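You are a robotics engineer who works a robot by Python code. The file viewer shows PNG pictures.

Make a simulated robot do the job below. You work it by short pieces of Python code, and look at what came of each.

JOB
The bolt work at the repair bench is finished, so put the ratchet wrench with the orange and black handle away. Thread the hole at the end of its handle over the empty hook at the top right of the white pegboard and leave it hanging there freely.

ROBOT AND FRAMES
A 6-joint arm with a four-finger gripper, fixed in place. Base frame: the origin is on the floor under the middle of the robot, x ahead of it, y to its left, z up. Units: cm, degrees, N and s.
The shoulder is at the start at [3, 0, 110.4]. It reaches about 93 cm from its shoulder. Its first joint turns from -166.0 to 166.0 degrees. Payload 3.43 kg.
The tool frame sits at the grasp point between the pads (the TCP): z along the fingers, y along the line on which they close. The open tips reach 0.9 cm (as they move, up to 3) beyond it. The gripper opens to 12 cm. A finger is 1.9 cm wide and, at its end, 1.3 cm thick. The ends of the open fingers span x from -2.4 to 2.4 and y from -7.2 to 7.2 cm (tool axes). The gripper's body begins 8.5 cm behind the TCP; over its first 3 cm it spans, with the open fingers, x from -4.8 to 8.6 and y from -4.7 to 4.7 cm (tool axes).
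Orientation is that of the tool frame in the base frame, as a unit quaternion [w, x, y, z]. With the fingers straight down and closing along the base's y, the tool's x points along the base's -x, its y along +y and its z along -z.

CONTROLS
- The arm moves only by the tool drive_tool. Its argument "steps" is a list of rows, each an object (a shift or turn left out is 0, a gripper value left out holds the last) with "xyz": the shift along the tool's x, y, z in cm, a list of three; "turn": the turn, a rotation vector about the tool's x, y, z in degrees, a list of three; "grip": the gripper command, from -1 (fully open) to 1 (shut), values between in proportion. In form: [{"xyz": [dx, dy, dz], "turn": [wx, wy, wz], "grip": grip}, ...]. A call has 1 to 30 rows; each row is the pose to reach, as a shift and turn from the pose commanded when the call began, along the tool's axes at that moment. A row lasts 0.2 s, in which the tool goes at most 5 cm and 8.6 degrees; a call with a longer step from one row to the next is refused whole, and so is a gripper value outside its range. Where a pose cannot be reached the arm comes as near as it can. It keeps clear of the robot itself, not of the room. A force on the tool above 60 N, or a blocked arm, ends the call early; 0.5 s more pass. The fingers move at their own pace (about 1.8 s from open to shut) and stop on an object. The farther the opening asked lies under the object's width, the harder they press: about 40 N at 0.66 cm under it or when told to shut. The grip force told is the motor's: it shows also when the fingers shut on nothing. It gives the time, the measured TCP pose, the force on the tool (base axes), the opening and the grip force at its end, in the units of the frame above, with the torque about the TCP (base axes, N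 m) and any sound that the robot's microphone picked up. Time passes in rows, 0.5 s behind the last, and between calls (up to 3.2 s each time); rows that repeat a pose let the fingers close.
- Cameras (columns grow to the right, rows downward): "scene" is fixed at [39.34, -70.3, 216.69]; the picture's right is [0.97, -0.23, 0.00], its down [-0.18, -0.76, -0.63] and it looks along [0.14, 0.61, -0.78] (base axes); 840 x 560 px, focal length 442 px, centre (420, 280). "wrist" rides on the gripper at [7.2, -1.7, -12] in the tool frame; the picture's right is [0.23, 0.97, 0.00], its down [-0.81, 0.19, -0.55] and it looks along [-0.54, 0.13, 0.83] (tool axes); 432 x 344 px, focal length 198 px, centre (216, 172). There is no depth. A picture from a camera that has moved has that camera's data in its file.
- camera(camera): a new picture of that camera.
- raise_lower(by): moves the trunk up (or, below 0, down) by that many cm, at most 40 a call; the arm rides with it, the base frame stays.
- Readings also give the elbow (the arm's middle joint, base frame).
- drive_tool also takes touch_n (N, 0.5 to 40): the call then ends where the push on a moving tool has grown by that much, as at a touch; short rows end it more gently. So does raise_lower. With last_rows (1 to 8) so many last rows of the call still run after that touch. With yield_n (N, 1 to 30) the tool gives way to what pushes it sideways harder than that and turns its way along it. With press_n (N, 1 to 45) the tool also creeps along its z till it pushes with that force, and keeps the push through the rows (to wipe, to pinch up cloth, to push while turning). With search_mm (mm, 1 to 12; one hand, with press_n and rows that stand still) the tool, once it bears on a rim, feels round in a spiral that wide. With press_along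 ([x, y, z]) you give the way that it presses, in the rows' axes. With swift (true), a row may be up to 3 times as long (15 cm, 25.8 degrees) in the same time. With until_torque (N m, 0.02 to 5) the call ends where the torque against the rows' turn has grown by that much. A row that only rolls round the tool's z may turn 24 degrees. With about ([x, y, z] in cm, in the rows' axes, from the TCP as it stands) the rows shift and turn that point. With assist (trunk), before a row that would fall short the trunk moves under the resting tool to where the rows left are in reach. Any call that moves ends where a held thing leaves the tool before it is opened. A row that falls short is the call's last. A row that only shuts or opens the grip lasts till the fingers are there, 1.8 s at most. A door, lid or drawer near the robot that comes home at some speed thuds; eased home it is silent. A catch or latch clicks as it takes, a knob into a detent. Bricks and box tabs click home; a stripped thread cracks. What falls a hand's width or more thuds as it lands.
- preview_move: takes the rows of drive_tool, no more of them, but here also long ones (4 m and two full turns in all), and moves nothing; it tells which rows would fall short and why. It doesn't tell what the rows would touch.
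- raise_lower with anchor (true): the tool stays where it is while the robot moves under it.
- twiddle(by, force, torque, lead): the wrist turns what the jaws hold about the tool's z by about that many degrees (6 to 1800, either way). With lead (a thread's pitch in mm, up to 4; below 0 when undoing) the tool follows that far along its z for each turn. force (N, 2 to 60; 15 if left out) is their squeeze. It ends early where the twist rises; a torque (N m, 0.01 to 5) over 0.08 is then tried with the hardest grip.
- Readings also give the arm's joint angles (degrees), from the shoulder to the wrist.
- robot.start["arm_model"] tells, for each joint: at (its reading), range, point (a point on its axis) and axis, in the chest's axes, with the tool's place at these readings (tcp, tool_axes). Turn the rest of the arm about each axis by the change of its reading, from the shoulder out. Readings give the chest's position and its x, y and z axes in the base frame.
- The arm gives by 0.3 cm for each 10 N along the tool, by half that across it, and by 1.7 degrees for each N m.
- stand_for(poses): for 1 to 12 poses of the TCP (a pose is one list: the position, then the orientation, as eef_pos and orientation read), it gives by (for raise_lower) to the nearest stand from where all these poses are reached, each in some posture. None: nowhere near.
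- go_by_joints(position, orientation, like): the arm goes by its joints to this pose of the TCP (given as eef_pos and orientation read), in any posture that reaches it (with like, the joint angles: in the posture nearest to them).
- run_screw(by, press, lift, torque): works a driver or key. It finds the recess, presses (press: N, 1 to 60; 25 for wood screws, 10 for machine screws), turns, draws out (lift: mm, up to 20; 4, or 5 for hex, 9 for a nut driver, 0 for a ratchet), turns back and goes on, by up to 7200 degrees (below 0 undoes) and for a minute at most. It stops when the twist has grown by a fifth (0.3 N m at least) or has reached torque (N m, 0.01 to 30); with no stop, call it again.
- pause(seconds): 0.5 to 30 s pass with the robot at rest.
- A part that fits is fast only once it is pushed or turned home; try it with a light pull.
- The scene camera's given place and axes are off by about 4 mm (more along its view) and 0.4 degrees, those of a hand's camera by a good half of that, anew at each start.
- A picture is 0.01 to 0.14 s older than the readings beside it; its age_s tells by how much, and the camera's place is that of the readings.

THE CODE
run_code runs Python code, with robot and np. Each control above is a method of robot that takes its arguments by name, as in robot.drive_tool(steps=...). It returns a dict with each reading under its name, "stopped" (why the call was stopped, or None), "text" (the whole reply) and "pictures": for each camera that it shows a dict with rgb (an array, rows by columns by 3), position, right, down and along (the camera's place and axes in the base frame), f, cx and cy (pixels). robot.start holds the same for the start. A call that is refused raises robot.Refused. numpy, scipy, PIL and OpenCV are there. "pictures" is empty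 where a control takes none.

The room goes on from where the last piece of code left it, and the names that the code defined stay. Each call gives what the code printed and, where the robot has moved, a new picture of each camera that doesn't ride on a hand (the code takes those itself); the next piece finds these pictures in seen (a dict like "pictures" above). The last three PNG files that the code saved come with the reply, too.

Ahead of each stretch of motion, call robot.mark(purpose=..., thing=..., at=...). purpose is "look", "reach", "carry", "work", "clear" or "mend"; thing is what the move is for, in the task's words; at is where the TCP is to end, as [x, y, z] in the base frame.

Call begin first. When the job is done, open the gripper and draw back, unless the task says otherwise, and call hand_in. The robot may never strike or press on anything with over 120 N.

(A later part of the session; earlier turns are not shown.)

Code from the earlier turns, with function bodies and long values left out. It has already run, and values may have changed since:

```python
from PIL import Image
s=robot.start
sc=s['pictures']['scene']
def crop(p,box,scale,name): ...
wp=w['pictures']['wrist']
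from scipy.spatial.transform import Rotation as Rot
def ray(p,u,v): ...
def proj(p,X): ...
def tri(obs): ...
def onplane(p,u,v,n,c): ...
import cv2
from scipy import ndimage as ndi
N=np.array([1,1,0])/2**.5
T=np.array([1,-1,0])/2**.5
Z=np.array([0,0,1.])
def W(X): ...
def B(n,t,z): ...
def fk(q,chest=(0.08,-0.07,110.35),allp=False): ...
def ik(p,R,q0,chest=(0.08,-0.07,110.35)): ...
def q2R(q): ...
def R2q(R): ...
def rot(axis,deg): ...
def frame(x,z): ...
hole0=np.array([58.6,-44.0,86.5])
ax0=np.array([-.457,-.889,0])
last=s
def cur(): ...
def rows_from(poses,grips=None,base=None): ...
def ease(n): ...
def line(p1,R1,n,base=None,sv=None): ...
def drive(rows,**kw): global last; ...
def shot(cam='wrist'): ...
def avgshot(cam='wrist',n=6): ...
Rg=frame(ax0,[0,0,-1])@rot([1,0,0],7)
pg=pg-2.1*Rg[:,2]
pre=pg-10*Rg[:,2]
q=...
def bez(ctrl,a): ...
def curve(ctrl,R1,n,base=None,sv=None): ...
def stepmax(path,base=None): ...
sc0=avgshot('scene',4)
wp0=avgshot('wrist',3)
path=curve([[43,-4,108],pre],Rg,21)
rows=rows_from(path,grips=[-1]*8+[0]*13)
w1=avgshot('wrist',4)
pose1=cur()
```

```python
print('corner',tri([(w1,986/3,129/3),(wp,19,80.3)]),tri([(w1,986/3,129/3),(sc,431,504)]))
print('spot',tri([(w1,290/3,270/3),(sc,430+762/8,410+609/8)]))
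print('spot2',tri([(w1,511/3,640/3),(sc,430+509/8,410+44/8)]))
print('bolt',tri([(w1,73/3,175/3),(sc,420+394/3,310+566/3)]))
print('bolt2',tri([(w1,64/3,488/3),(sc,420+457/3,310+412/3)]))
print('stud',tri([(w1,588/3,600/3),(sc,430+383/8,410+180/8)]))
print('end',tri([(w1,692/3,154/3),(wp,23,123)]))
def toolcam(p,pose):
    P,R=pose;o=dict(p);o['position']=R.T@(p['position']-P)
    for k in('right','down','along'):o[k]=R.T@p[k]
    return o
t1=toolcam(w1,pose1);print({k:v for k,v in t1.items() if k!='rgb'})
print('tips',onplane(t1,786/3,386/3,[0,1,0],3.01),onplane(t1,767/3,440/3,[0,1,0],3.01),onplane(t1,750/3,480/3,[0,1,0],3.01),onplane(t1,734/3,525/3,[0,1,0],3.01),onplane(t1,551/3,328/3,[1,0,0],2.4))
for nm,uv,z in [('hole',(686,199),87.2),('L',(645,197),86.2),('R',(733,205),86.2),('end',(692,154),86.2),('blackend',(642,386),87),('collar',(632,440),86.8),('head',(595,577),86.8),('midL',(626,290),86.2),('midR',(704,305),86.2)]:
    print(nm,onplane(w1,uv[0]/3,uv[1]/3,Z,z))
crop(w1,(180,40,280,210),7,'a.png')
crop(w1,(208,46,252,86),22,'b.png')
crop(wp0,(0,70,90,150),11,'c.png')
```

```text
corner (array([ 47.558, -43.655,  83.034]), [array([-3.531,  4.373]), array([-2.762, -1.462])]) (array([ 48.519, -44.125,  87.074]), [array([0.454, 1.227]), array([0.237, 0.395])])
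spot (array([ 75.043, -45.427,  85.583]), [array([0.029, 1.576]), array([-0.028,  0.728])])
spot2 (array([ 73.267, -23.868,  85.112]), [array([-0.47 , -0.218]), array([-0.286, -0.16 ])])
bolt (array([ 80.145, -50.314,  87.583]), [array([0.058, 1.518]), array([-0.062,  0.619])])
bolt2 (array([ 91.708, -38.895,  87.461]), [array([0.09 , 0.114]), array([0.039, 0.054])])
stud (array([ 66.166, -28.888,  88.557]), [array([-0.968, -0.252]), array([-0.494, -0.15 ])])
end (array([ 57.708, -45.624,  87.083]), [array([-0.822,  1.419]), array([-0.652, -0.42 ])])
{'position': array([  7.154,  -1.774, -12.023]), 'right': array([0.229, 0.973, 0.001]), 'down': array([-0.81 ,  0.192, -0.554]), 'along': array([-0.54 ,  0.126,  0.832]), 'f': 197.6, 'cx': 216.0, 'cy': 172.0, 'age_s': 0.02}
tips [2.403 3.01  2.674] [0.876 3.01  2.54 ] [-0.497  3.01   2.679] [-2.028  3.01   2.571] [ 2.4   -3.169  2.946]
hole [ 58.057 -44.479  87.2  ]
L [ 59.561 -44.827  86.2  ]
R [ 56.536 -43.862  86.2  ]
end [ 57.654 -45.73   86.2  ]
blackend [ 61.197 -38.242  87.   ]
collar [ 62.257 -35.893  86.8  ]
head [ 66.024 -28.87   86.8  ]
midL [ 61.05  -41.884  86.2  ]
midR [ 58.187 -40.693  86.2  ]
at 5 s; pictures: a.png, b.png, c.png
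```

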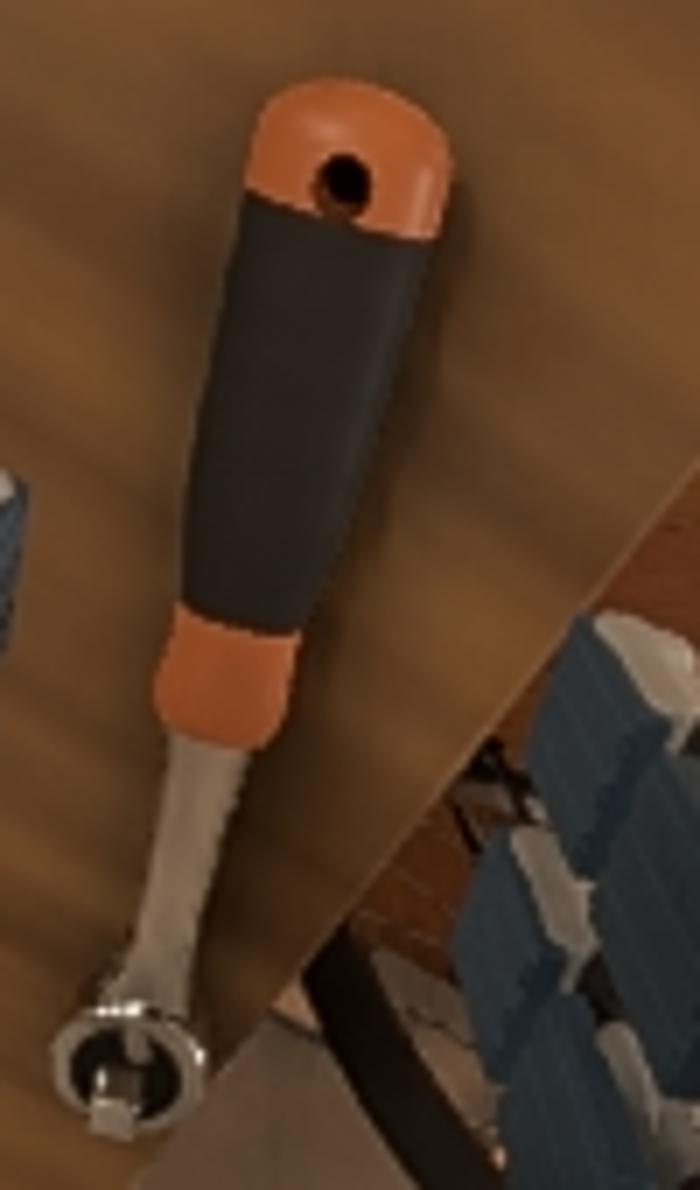

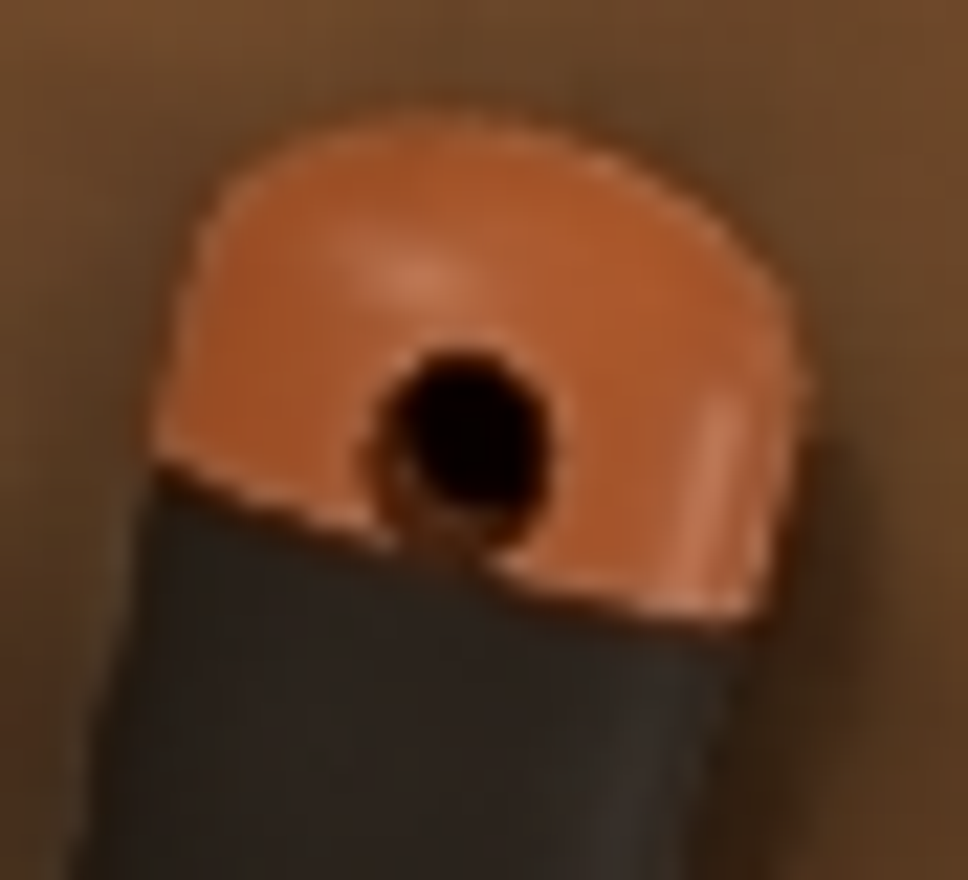

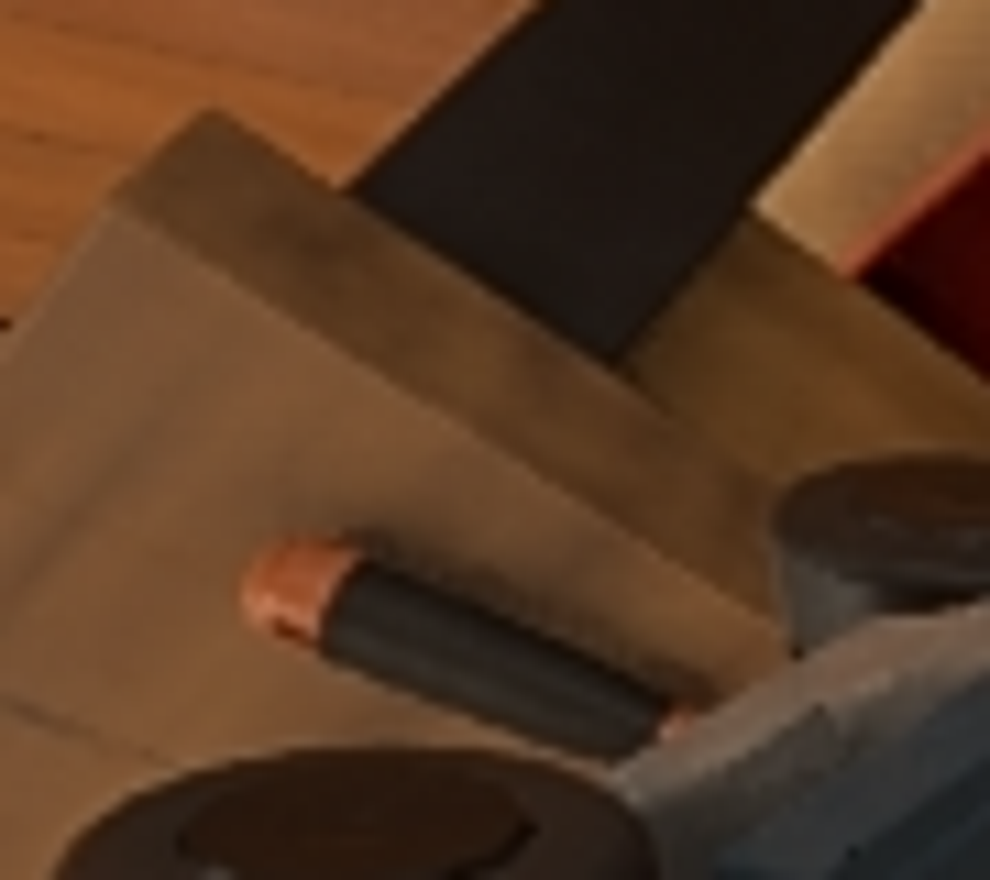

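```python
print('corner',tri([(w1,986/3,129/3),(wp,9.5,88.5)]))
print('hole',tri([(w1,208+455/22,46+458/22),(wp,26.4,127.3)]))
print('blackend',tri([(w1,180+237/7,40+628/7),(wp,652/11,70+745/11)]))
def ortho(p,c,ex,ey,half,res):
    a=np.arange(-half[0],half[0],res);b=np.arange(-half[1],half[1],res)
    A,Bb=np.meshgrid(a,b);X=c+A[...,None]*ex+Bb[...,None]*ey
    uv=proj(p,X)-.5
    return cv2.remap(p['rgb'].astype(np.float32),uv[...,0].astype(np.float32),uv[...,1].astype(np.float32),cv2.INTER_CUBIC).clip(0,255).astype(np.uint8)
zm=86.9
Lp=onplane(w1,208+150/22,46+455/22,Z,zm);Rp=onplane(w1,208+770/22,46+620/22,Z,zm)
L2=onplane(w1,180+176/7,40+603/7,Z,zm);R2=onplane(w1,180+302/7,40+630/7,Z,zm)
hd=onplane(w1,180+127/7,40+1068/7,Z,87.6)
print(Lp,Rp,np.linalg.norm(Lp-Rp),L2,R2,np.linalg.norm(L2-R2),hd)
c1=(Lp+Rp)/2;c2=(L2+R2)/2
for d in (c1-c2,c1-hd): print(np.degrees(np.arctan2(d[1],d[0])))
ax1=c1-hd;ax1[2]=0;ax1/=np.linalg.norm(ax1)
im=ortho(w1,c1-7*ax1,ax1,np.cross(-Z,ax1),(12,3),.02)
for k in range(0,1200,50): cv2.line(im,(k,0),(k,15),(255,255,255),1)
cv2.line(im,(0,150),(1200,150),(0,255,0),1)
Image.fromarray(im).save('a.png')
```

```text
corner (array([ 48.215, -44.028,  85.651]), [array([-1.459,  1.755]), array([-1.04 , -0.534])])
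hole (array([ 58.056, -44.428,  87.977]), [array([-0.403,  0.641]), array([-0.288, -0.217])])
blackend (array([ 61.146, -38.227,  87.133]), [array([ 0.438, -0.653]), array([0.283, 0.277])])
[ 59.507 -44.764  86.9  ] [ 56.754 -43.403  86.9  ] 3.071223809373427 [ 62.222 -38.738  86.9  ] [ 60.143 -37.825  86.9  ] 2.270051559008813 [ 65.733 -29.404  87.6  ]
-117.74427330277642
-117.37814815542671
at 5 s; pictures: a.png
```

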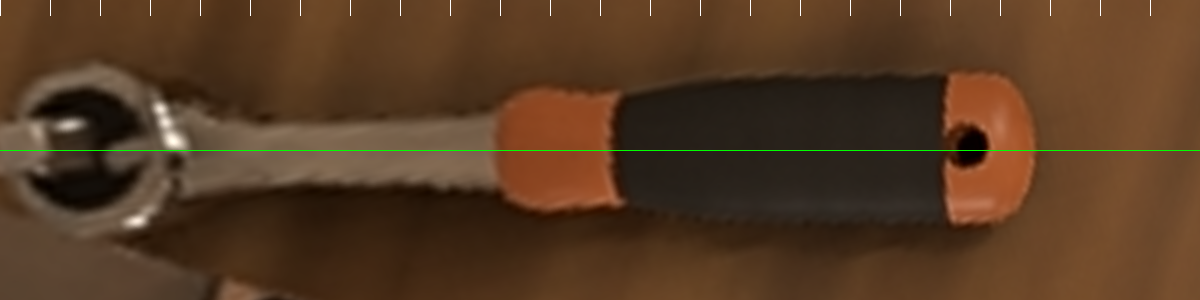

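```python
ax1=np.array([np.cos(np.radians(-117.3)),np.sin(np.radians(-117.3)),0])
gc=c1-2.95*ax1; gc[2]=86.65
for lean in (4,5,6):
    Rg=frame(ax1,[0,0,-1])@rot([1,0,0],lean)
    pg=gc-2.2*Rg[:,2]
    print(lean,pg,ik(pg,Rg,last['joint angles']),robot.preview_move(steps=rows_from(line(pg,Rg,7)))['text'])
```

```text
4 [ 59.347 -41.391  88.845] (array([ 36.518,  76.891,   0.   ,  21.621,   0.655,  77.535, -99.344]), np.float64(2.317257210775985e-13)) every row is in reach
5 [ 59.313 -41.374  88.842] (array([ 36.582,  73.521,   0.   ,  28.668,   0.842,  72.872, -99.502]), np.float64(1.908942518549216e-13)) every row is in reach
6 [ 59.279 -41.356  88.838] (array([ 36.647,  71.233,   0.   ,  33.48 ,   1.038,  69.364, -99.669]), np.float64(1.1275392895258455e-13)) every row is in reach
at 5 s; pictures: scene
```

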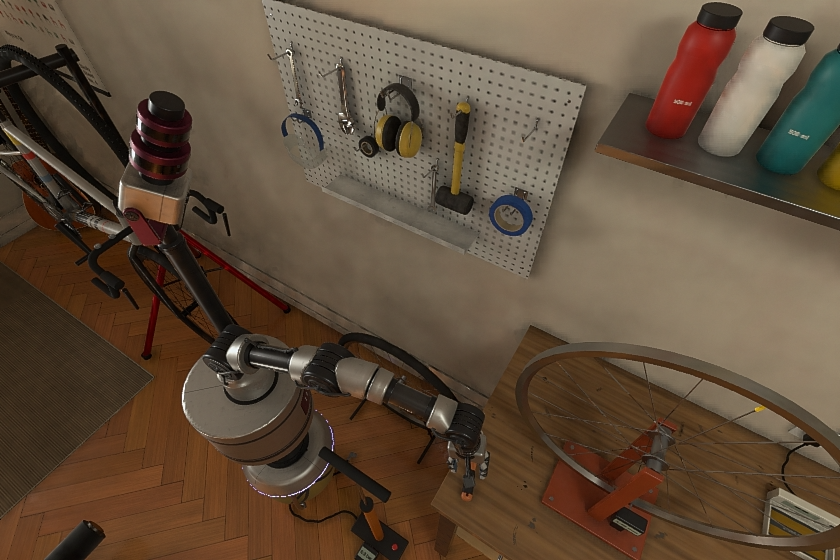

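```python
Rg=frame(ax1,[0,0,-1])@rot([1,0,0],4.5)
pg=gc-2.2*Rg[:,2]
rows=rows_from(line(pg-1.2*Rg[:,2],Rg,8),grips=0.15)
print(robot.preview_move(steps=rows)['text'])
robot.mark(purpose='reach',thing='ratchet wrench with the orange and black handle',at=[float(x) for x in pg])
drive(rows)
w2=avgshot('wrist',4);pose2=cur()
crop(w2,(0,0,432,344),3,'a.png')
```

```text
every row is in reach
time_s: 6.7
eef_pos: [59.3, -41.46, 90.09]
orientation: [0.02, -0.519, 0.854, -0.033]
wrist_force: [0.6, -0.2, -0.8]
moment: [0.0, -0.03, -0.02]
width: 5.12
grip_force: 0.0
joint angles: [36.6, 75.1, 0.0, 23.2, 0.8, 77.3, -99.3]
elbow: [31.23, -21.22, 115.91]
joints allow a turn about the tool's z of: [270.0, -70.0]
trunk travel left (down, up): [-1.5, 42.5]
chest position: [0.07, -0.07, 110.36]
chest axes: [[1.0, 0.0, 0.0001], [0.0, 1.0, 0.0], [-0.0001, 0.0, 1.0]]
at 7 s; pictures: scene, a.png
```

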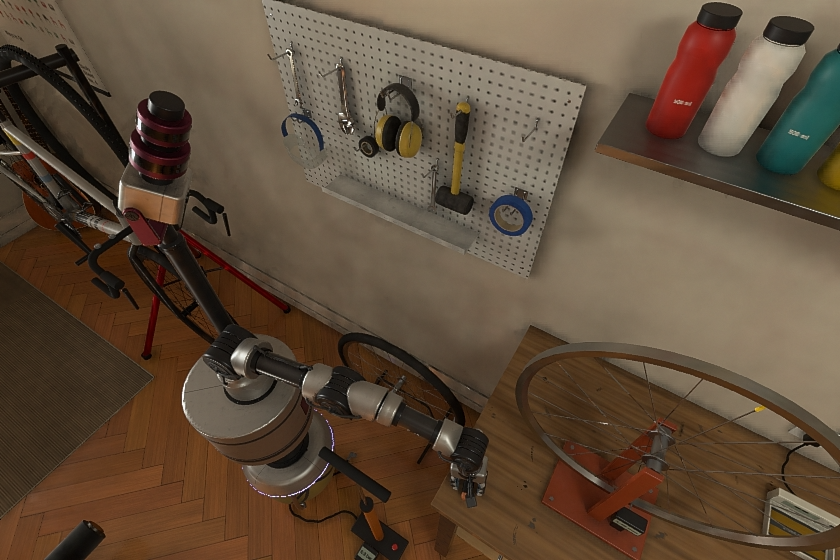

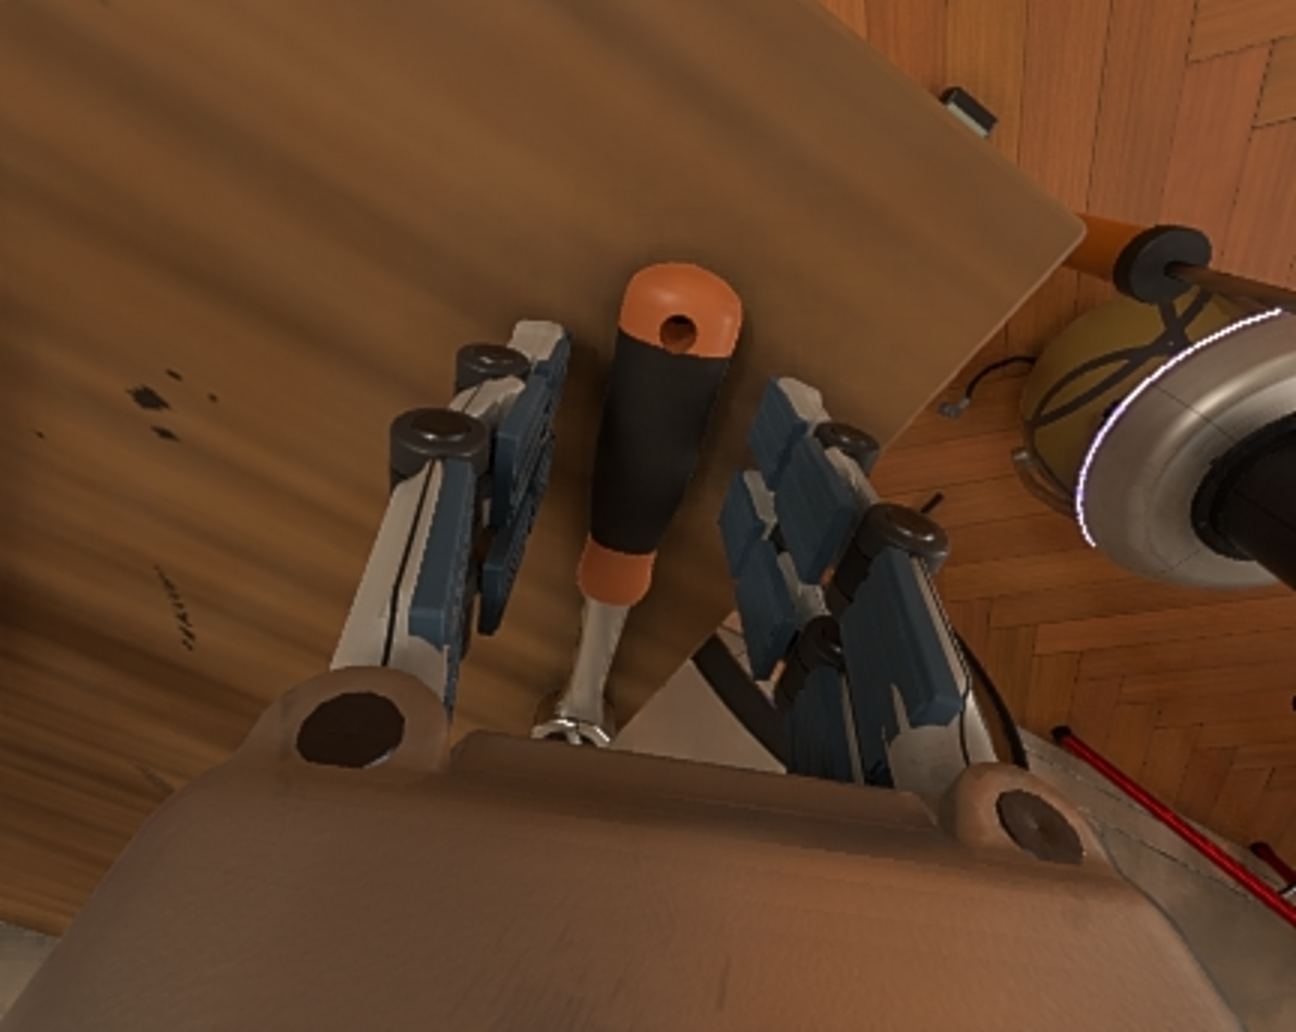

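```python
def gray(p): return np.asarray(p['rgb'],float)@[.3,.59,.11]
def cen(p,u,v,r=4):
    g=gray(p);d=ndi.median_filter(g,15)-g
    for _ in range(3):
        yy,xx=np.mgrid[:g.shape[0],:g.shape[1]];m=((xx+.5-u)**2+(yy+.5-v)**2<r*r)*np.clip(d-2,0,None)
        u,v=(m*(xx+.5)).sum()/m.sum(),(m*(yy+.5)).sum()/m.sum()
    return u,v
for a,b,r in [((290,270),(149,398),6),((312,250),(173,374),3),((338,269),(212,398),3),((299,300),(165,433),4),((204,301),(40,434),3)]:
    print(tri([(w1,*cen(w1,a[0]/3,a[1]/3,r)),(w2,*cen(w2,b[0]/3,b[1]/3,r*1.4))]))
print('corner',tri([(w1,986/3,129/3),(w2,1087/3,230/3)]))
print('hole',tri([(w1,208+455/22,46+458/22),(w2,678/3,332/3)]))
t2=toolcam(w2,pose2)
print('tips',onplane(t2,769/3,380/3,[0,1,0],2.56),onplane(t2,769/3,380/3,[1,0,0],2.4),onplane(t2,571/3,333/3,[1,0,0],2.4))
for z in (2.7,2.8,2.9,3.0):print(z,onplane(t2,769/3,380/3,Z,z),onplane(t2,571/3,333/3,Z,z))
for uv in [(619,325),(735,352),(590,535),(657,550)]: print(onplane(t2,uv[0]/3,uv[1]/3,Z,3.3))
crop(w2,(160,75,290,205),8,'a.png')
```

```text
(array([ 74.591, -45.524,  86.006]), [array([0.218, 0.14 ]), array([-0.314, -0.194])])
(array([ 73.245, -46.007,  86.004]), [array([0.232, 0.159]), array([-0.339, -0.217])])
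(array([ 72.5  , -45.089,  86.013]), [array([0.228, 0.142]), array([-0.326, -0.195])])
(array([ 74.878, -44.378,  86.02 ]), [array([0.218, 0.126]), array([-0.308, -0.175])])
(array([ 79.254, -45.275,  85.994]), [array([0.214, 0.127]), array([-0.308, -0.179])])
corner (array([ 48.409, -44.169,  86.5  ]), [array([-0.449,  0.482]), array([ 0.661, -0.622])])
hole (array([ 57.933, -44.503,  88.535]), [array([ 0.291, -0.076]), array([-0.417,  0.065])])
tips [2.529 2.56  2.216] [2.4   2.678 2.621] [ 2.4   -2.484  2.689]
2.7 [2.375 2.702 2.7  ] [ 2.397 -2.484  2.7  ]
2.8 [2.343 2.731 2.8  ] [ 2.365 -2.49   2.8  ]
2.9 [2.311 2.76  2.9  ] [ 2.333 -2.496  2.9  ]
3.0 [2.279 2.789 3.   ] [ 2.301 -2.502  3.   ]
[ 2.69  -1.357  3.3  ]
[2.703 1.749 3.3  ]
[-3.984 -0.913  3.3  ]
[-4.072  1.299  3.3  ]
at 7 s; pictures: a.png
```

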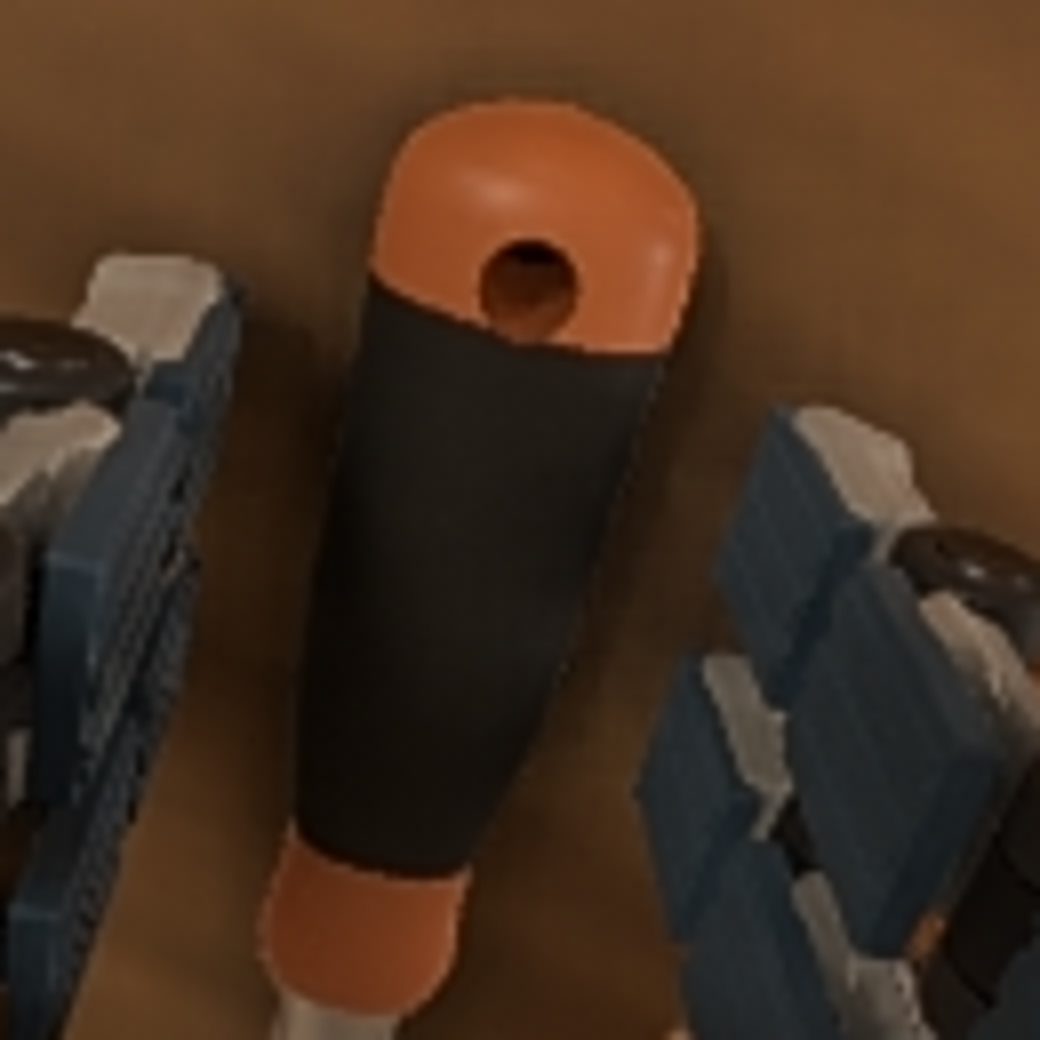

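```python
p0,R0=cur()
robot.mark(purpose='reach',thing='ratchet wrench with the orange and black handle',at=[float(x) for x in p0+R0@[0,0.05,0.85]])
rows=[{'xyz':[0,0.02,0.35],'grip':0.2},{'xyz':[0,0.05,0.7],'grip':0.3},{'xyz':[0,0.05,0.85],'grip':0.36},{'xyz':[0,0.05,0.85],'grip':0.44},{'xyz':[0,0.05,0.85],'grip':1},{'xyz':[0,0.05,0.85],'grip':1},{'xyz':[0,0.05,0.85],'grip':1}]
drive(rows)
w3=avgshot('wrist',4);pose3=cur()
crop(w3,(0,0,432,344),3,'a.png')
```

```text
time_s: 9.1
eef_pos: [59.31, -41.36, 89.32]
orientation: [0.02, -0.519, 0.854, -0.033]
wrist_force: [-0.9, -0.6, 0.2]
mean force: [0.54, -0.17, 0.29]
moment: [-0.02, -0.02, 0.01]
width: 2.9
grip_force: 39.7
joint angles: [36.6, 75.6, 0.0, 23.5, 0.8, 76.4, -99.3]
elbow: [31.02, -20.88, 115.48]
joints allow a turn about the tool's z of: [270.0, -70.0]
trunk travel left (down, up): [-1.5, 42.5]
chest position: [0.08, -0.07, 110.35]
chest axes: [[1.0, 0.0, 0.0], [0.0, 1.0, 0.0], [0.0, 0.0, 1.0]]
at 9 s; pictures: scene, a.png
```

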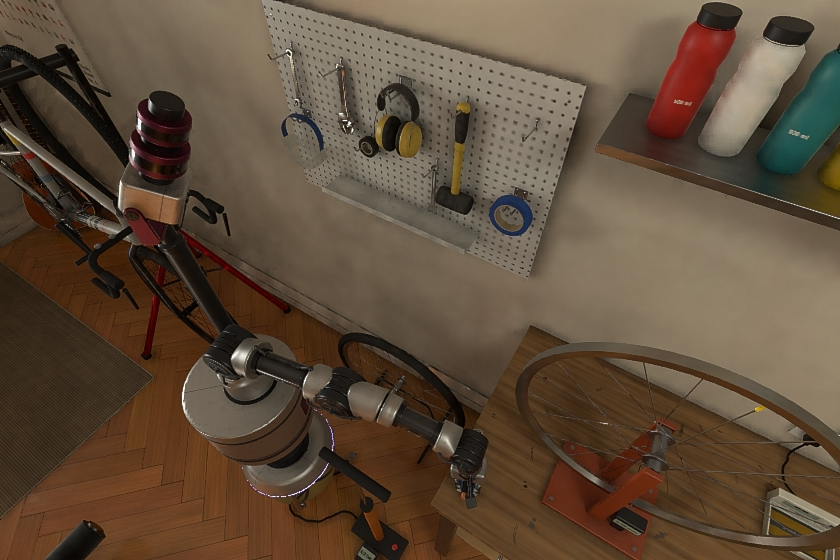

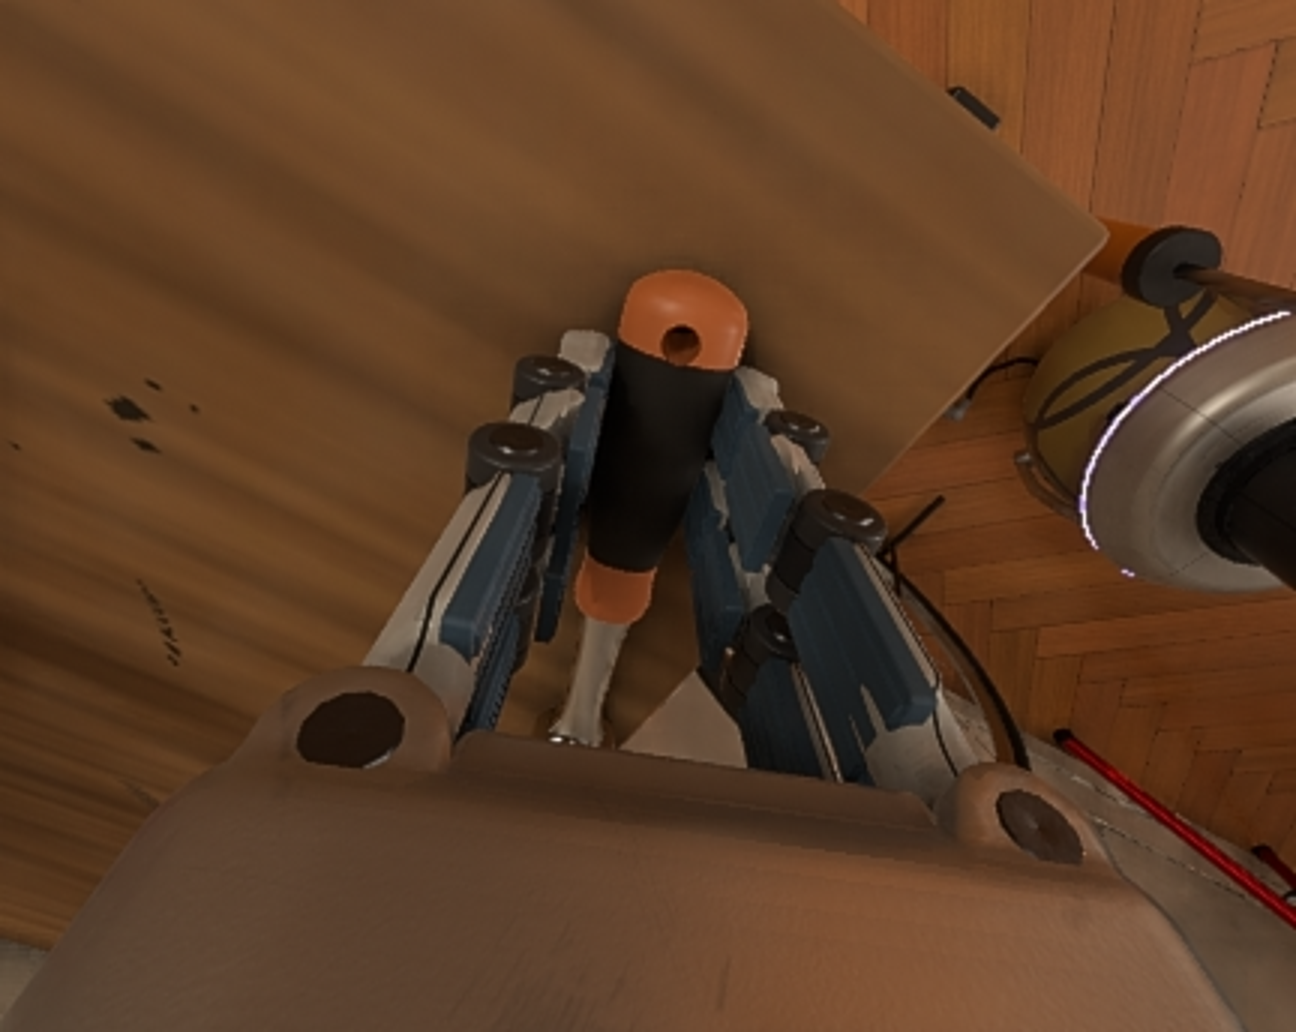

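```python
crop(sc0,(260,35,350,90),13,'a.png')
crop(sc0,(510,108,550,150),22,'b.png')
crop(w3,(195,80,265,140),16,'c.png')
for top,pp in [((250+125/3,129/3),[(250+113/3,157/3),(250+62/3,177/3),(250+53/3,164/3)]),((250+275/3,175/3),[(250+262/3,205/3),(250+216/3,228/3),(250+208/3,216/3)])]:
    t0=W(onplane(sc,*top,N,69.2));print(t0)
    Q=np.array([W(onplane(sc,*uv,T,t0[1])) for uv in pp]);print(Q,np.degrees(np.arctan2(np.diff(Q[:,2]),-np.diff(Q[:,0]))))
```

```text
[ 69.2   -21.621 162.082]
[[ 66.986 -21.621 160.364]
 [ 60.491 -21.621 161.031]
 [ 59.867 -21.621 162.418]] [ 5.867 65.763]
[ 69.2    -3.842 162.117]
[[ 66.948  -3.842 160.356]
 [ 60.739  -3.842 160.878]
 [ 60.038  -3.842 162.209]] [ 4.805 62.221]
at 9 s; pictures: a.png, b.png, c.png
```

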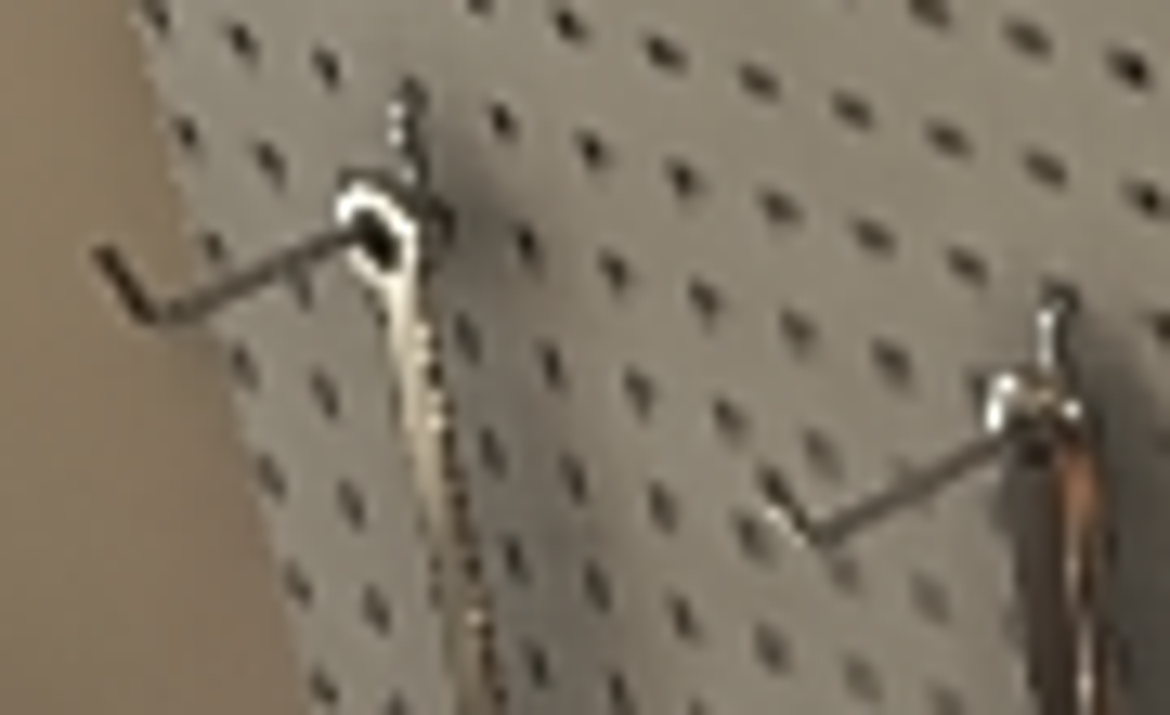

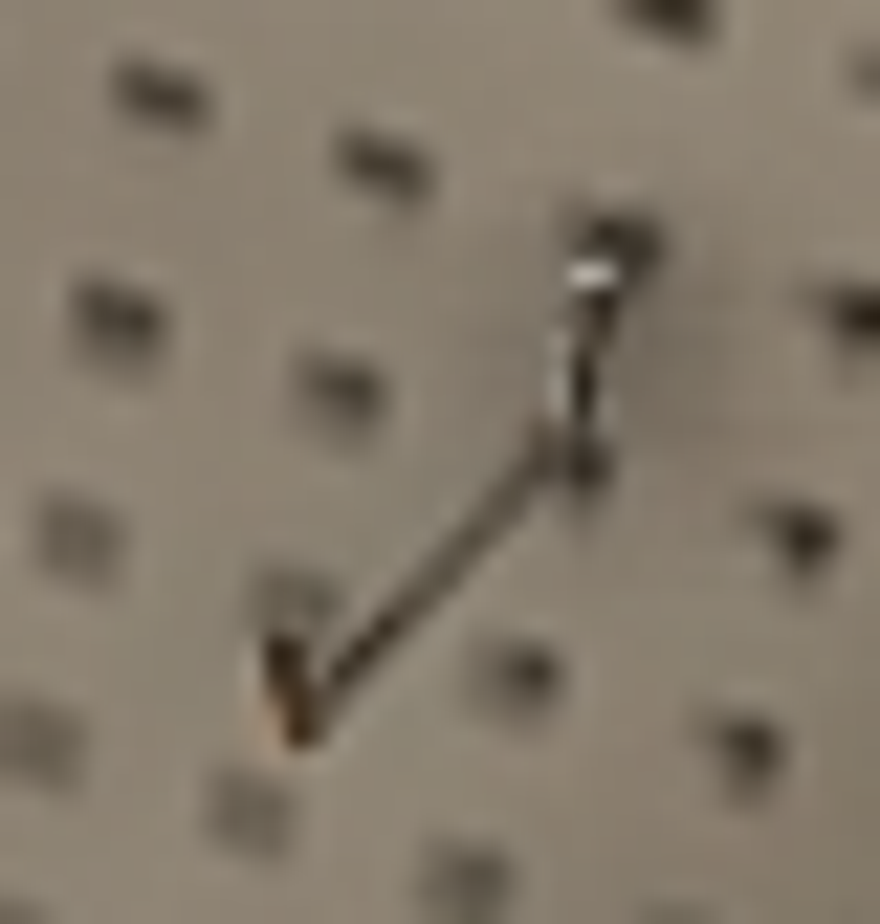

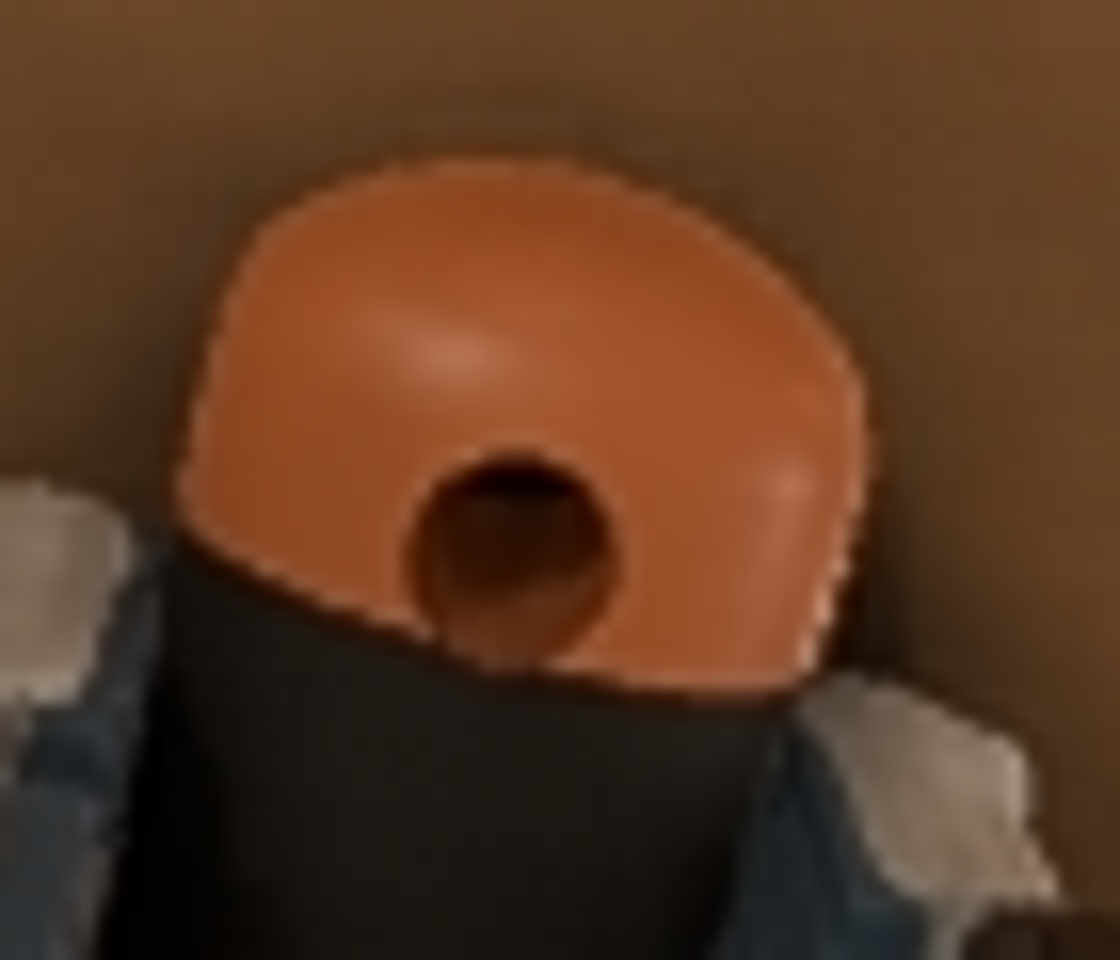

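```python
robot.mark(purpose='carry',thing='ratchet wrench with the orange and black handle',at=[59.3,-41.4,101.3])
last=robot.raise_lower(by=12);print(last['text'])
w4=avgshot('wrist',4);pose4=cur()
crop(w4,(0,0,432,344),3,'a.png')
crop(w4,(195,80,265,140),16,'c.png')
```

```text
time_s: 11.1
eef_pos: [59.42, -41.48, 101.29]
orientation: [0.018, -0.518, 0.854, -0.034]
wrist_force: [0.2, -0.2, -3.5]
moment: [-0.23, 0.11, -0.03]
width: 2.9
grip_force: 39.9
joint angles: [36.5, 75.5, 0.0, 23.8, 0.5, 76.2, -99.1]
elbow: [31.38, -20.74, 127.48]
trunk travel left (down, up): [-13.5, 30.5]
chest position: [0.09, -0.08, 122.4]
chest axes: [[1.0, 0.0, -0.0002], [0.0, 1.0, 0.0001], [0.0002, -0.0001, 1.0]]
at 11 s; pictures: scene, a.png, c.png
```

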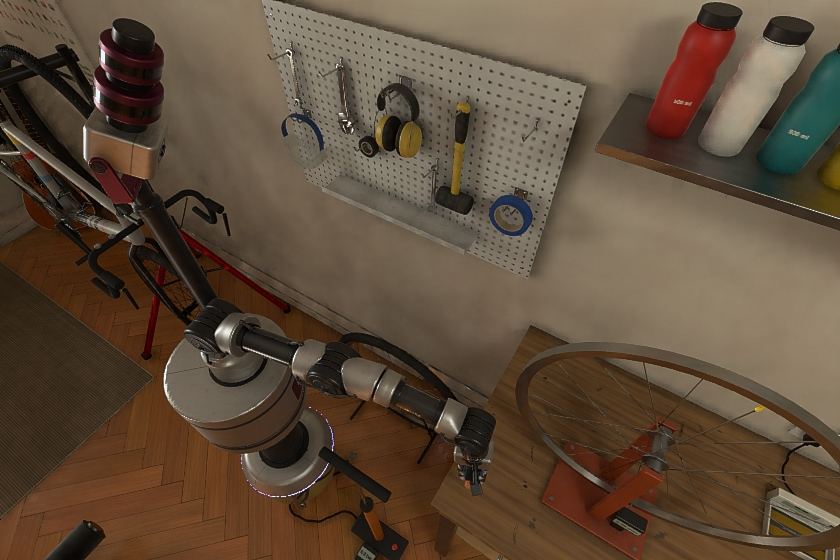

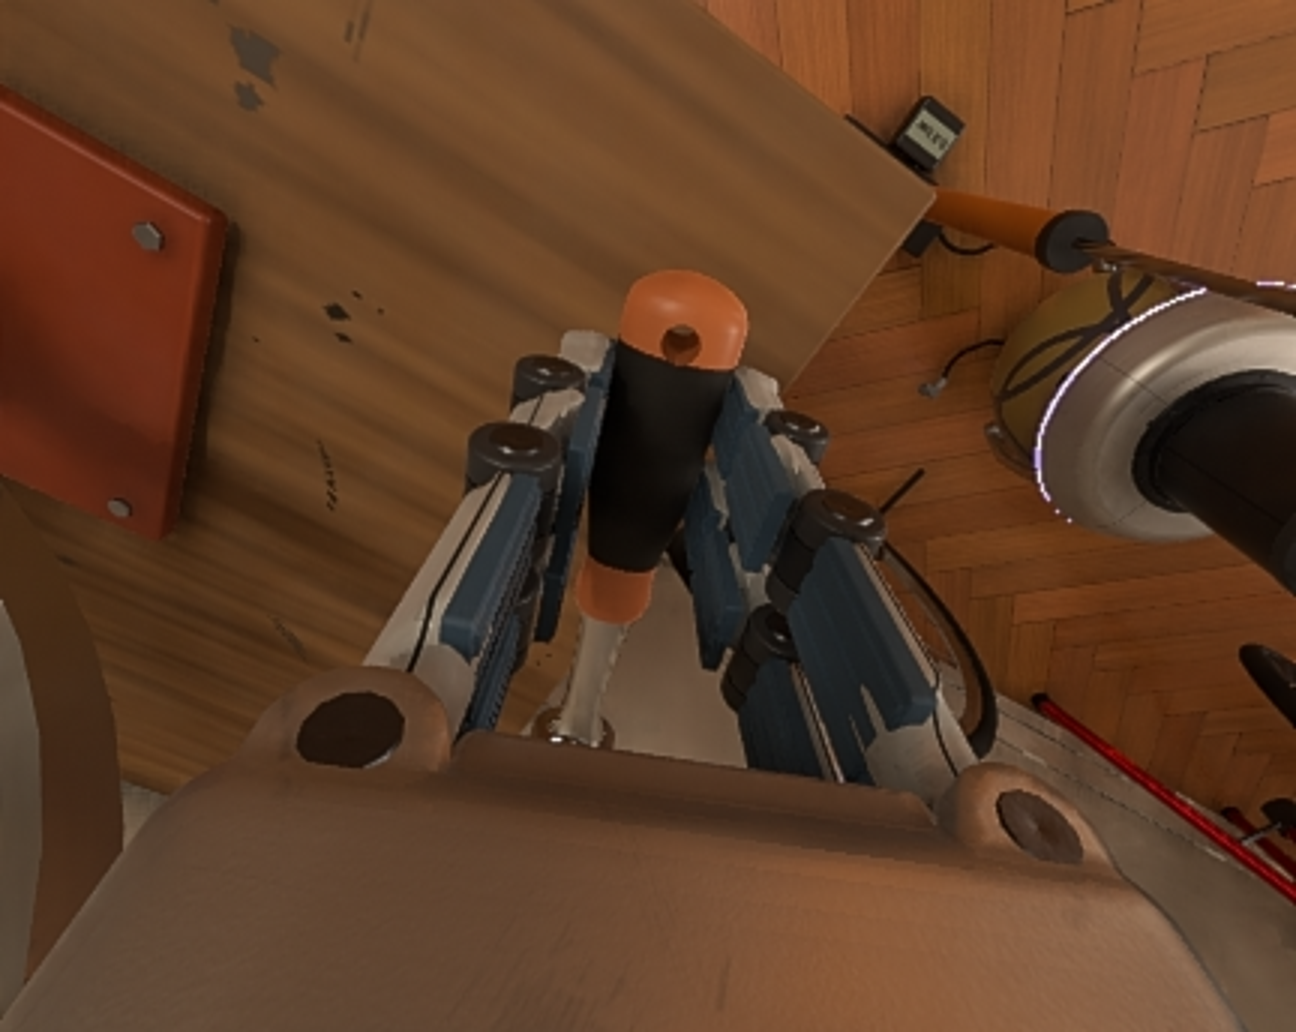

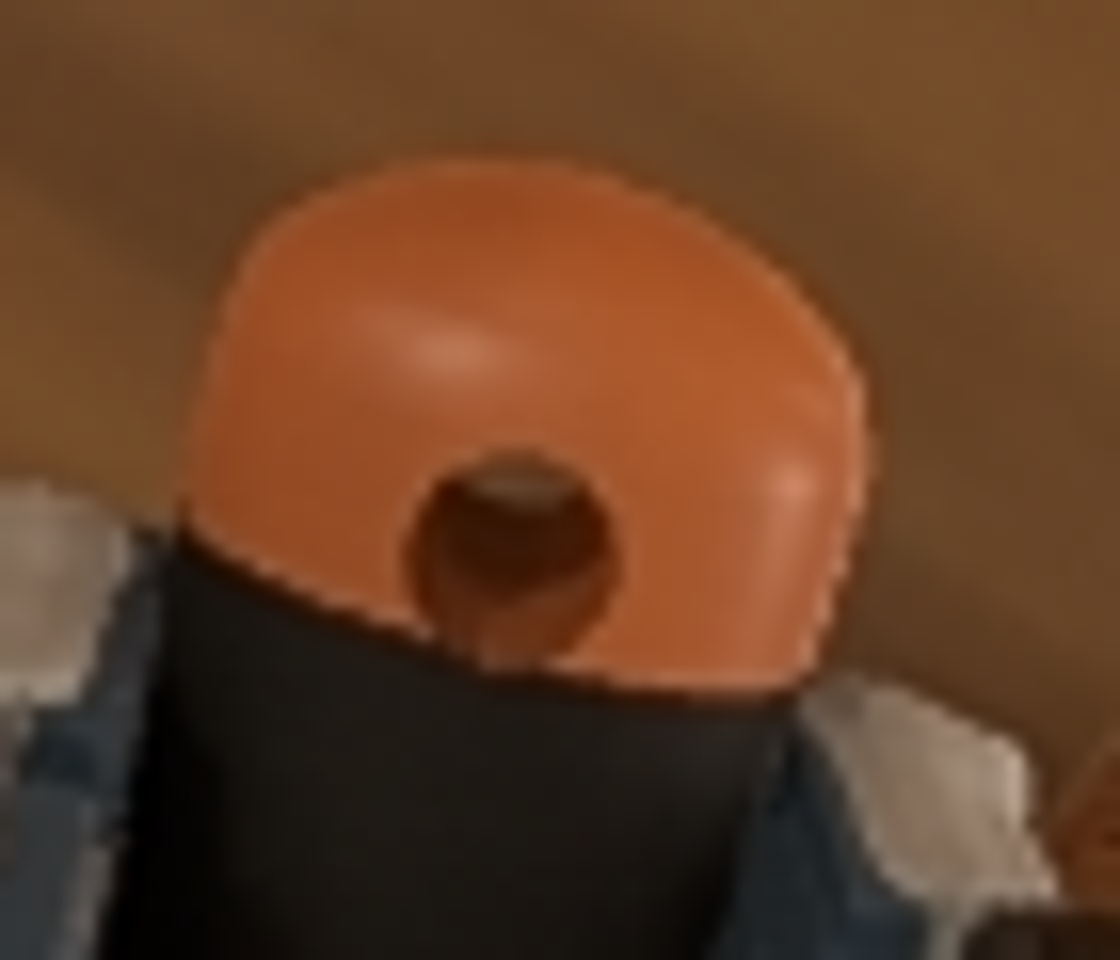

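```python
def trap(n,k=4):
    v=np.minimum(1,np.minimum(np.arange(1,n+1),np.arange(n,0,-1))/(k+1.));return np.cumsum(v)/v.sum()
def wheel_d(X):
    w=W(X)-[29.6,103,123];return np.hypot(w[0],max(0,np.hypot(w[1],w[2])-32))
def Rhook(pitch,yaw=0,roll=0):
    return rot(Z,yaw)@frame(Z,N*np.cos(np.radians(pitch))-Z*np.sin(np.radians(pitch)))@rot([0,0,1],roll)
p0,R0=cur()
pA=B(28,42,121)
n=24
sp=ease(n);sr=np.r_[np.zeros(2),trap(n-2,5)]
pathA=[(bez([p0,B(16,56,106),pA],a),rot(T,20*b)@rot(Z,-130*b)@R0) for a,b in zip(sp,sr)]
print(stepmax(pathA),min(wheel_d(p+R@[-16.5,0,2]) for p,R in pathA),wheel_d(p0+R0@[-16.5,0,2]))
print(robot.preview_move(steps=rows_from(pathA))['text'])
q=last['joint angles']
for p,R in pathA[2::3]:
    q,e=ik(p,R,q,last['chest position']);print(W(p),q,round(e,2),round(wheel_d(p+R@[-16.5,0,2]),1))
chT=(0.08,-0.07,152.8)
RB=Rhook(32);pB=B(52.5,41,163.5)-RB@[3.3,0,2]
baseB=(pathA[-1][0]+30.4*Z,pathA[-1][1])
pathB=line(pB,RB,16,base=baseB,sv=trap(16,4));print(stepmax(pathB,baseB))
for p,R in pathB[::3]:
    q,e=ik(p,R,q,chT);print(W(p),q,round(e,2))
for pitch in (40,45,50,55):
  for roll in (0,20,35):
    R=Rhook(pitch,0,roll);p=B(60.3,52.2,162.4)-R@[3.3,0.1,3.3]
    print(pitch,roll,ik(p,R,q,chT))
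```

```text
(np.float64(2.5711206824050485), np.float64(7.736894498699579)) 6.687284269237134 11.581759153439142
every row is in reach
[ 12.95   70.181 101.663] [ 36.128  69.453   0.     35.678   0.529  70.433 -97.489] 0.0 12.0
[ 13.843  66.881 102.89 ] [ 35.211  59.236   0.     54.402   1.456  61.665 -85.514] 0.0 11.2
[ 15.559  62.001 105.178] [ 33.486  48.745   0.     71.164   3.466  55.323 -63.222] 0.0 8.7
[ 18.171  56.337 108.572] [ 30.588  38.589   0.     84.108   6.028  52.88  -38.928] 0.0 6.9
[ 21.42   50.771 112.721] [ 26.789  29.453   0.     92.467   9.063  54.097 -13.856] 0.0 7.0
[ 24.672  46.129 116.827] [23.111 22.401  0.    96.515 12.631 57.327 11.158] 0.0 9.8
[ 27.099  43.068 119.873] [20.679 18.081  0.    97.944 16.071 60.114 31.383] 0.0 13.9
[ 28.  42. 121.] [19.868 16.626  0.    98.286 17.558 61.088 39.307] 0.0 15.8
(np.float64(1.9573158934636898), np.float64(6.466544417299474))
[ 28.351  41.983 151.573] [19.852 16.862  0.    97.782 18.33  61.518 40.084] 0.0
[ 31.509  41.833 153.127] [19.593 18.563  0.    94.201 25.321 64.336 47.325] 0.0
[ 36.773  41.583 155.717] [18.669 20.265  0.    91.149 37.226 65.094 59.638] 0.0
[ 42.037  41.333 158.308] [16.626 20.544  0.    91.392 49.609 61.146 71.241] 0.0
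[ 46.95   41.1   160.725] [13.234 19.922  0.    93.491 61.917 53.791 80.661] 0.0
[ 49.055  41.    161.761] [11.249 19.563  0.    94.549 67.562 49.717 84.141] 0.0
40 0 (array([ 10.293,  45.891,   0.   ,  44.985,  44.716,  63.512, 113.304]), np.float64(1.4977349569839324e-13))
40 20 (array([  9.564,  43.58 ,   0.   ,  48.926,  45.065,  61.843, 132.59 ]), np.float64(8.678195982937073e-14))
40 35 (array([  8.932,  42.438,   0.   ,  50.44 ,  44.995,  61.134, 147.798]), np.float64(5.0364223997382586e-12))
45 0 (array([  9.186,  49.946,   0.   ,  33.801,  37.475,  70.467, 121.198]), np.float64(9.789161195253451e-13))
45 20 (array([  8.441,  46.952,   0.   ,  39.191,  37.74 ,  68.116, 140.263]), np.float64(3.259551380673188e-14))
45 35 (array([  7.789,  45.69 ,   0.   ,  41.023,  37.631,  67.266, 155.443]), np.float64(1.6570004359974995e-12))
50 0 (array([  7.981,  59.111,   0.   ,  12.43 ,  31.186,  82.2  , 130.231]), np.float64(0.2877903712050335))
50 20 (array([  7.226,  54.654,   0.   ,  20.883,  31.165,  79.046, 148.769]), np.float64(1.0228398060860268e-10))
50 35 (array([  6.559,  52.239,   0.   ,  25.192,  31.099,  77.09 , 163.337]), np.float64(1.6416107932736994e-14))
55 0 (array([  6.716,  58.197,   0.   ,  12.43 ,  26.972,  83.316, 132.074]), np.float64(1.363570334515265))
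55 20 (array([  5.947,  57.827,   0.   ,  12.43 ,  26.617,  84.189, 152.895]), np.float64(0.9742384905340054))
55 35 (array([  5.268,  57.518,   0.   ,  12.431,  26.325,  84.484, 168.608]), np.float64(0.8381082491952405))
at 11 s; pictures: scene
```

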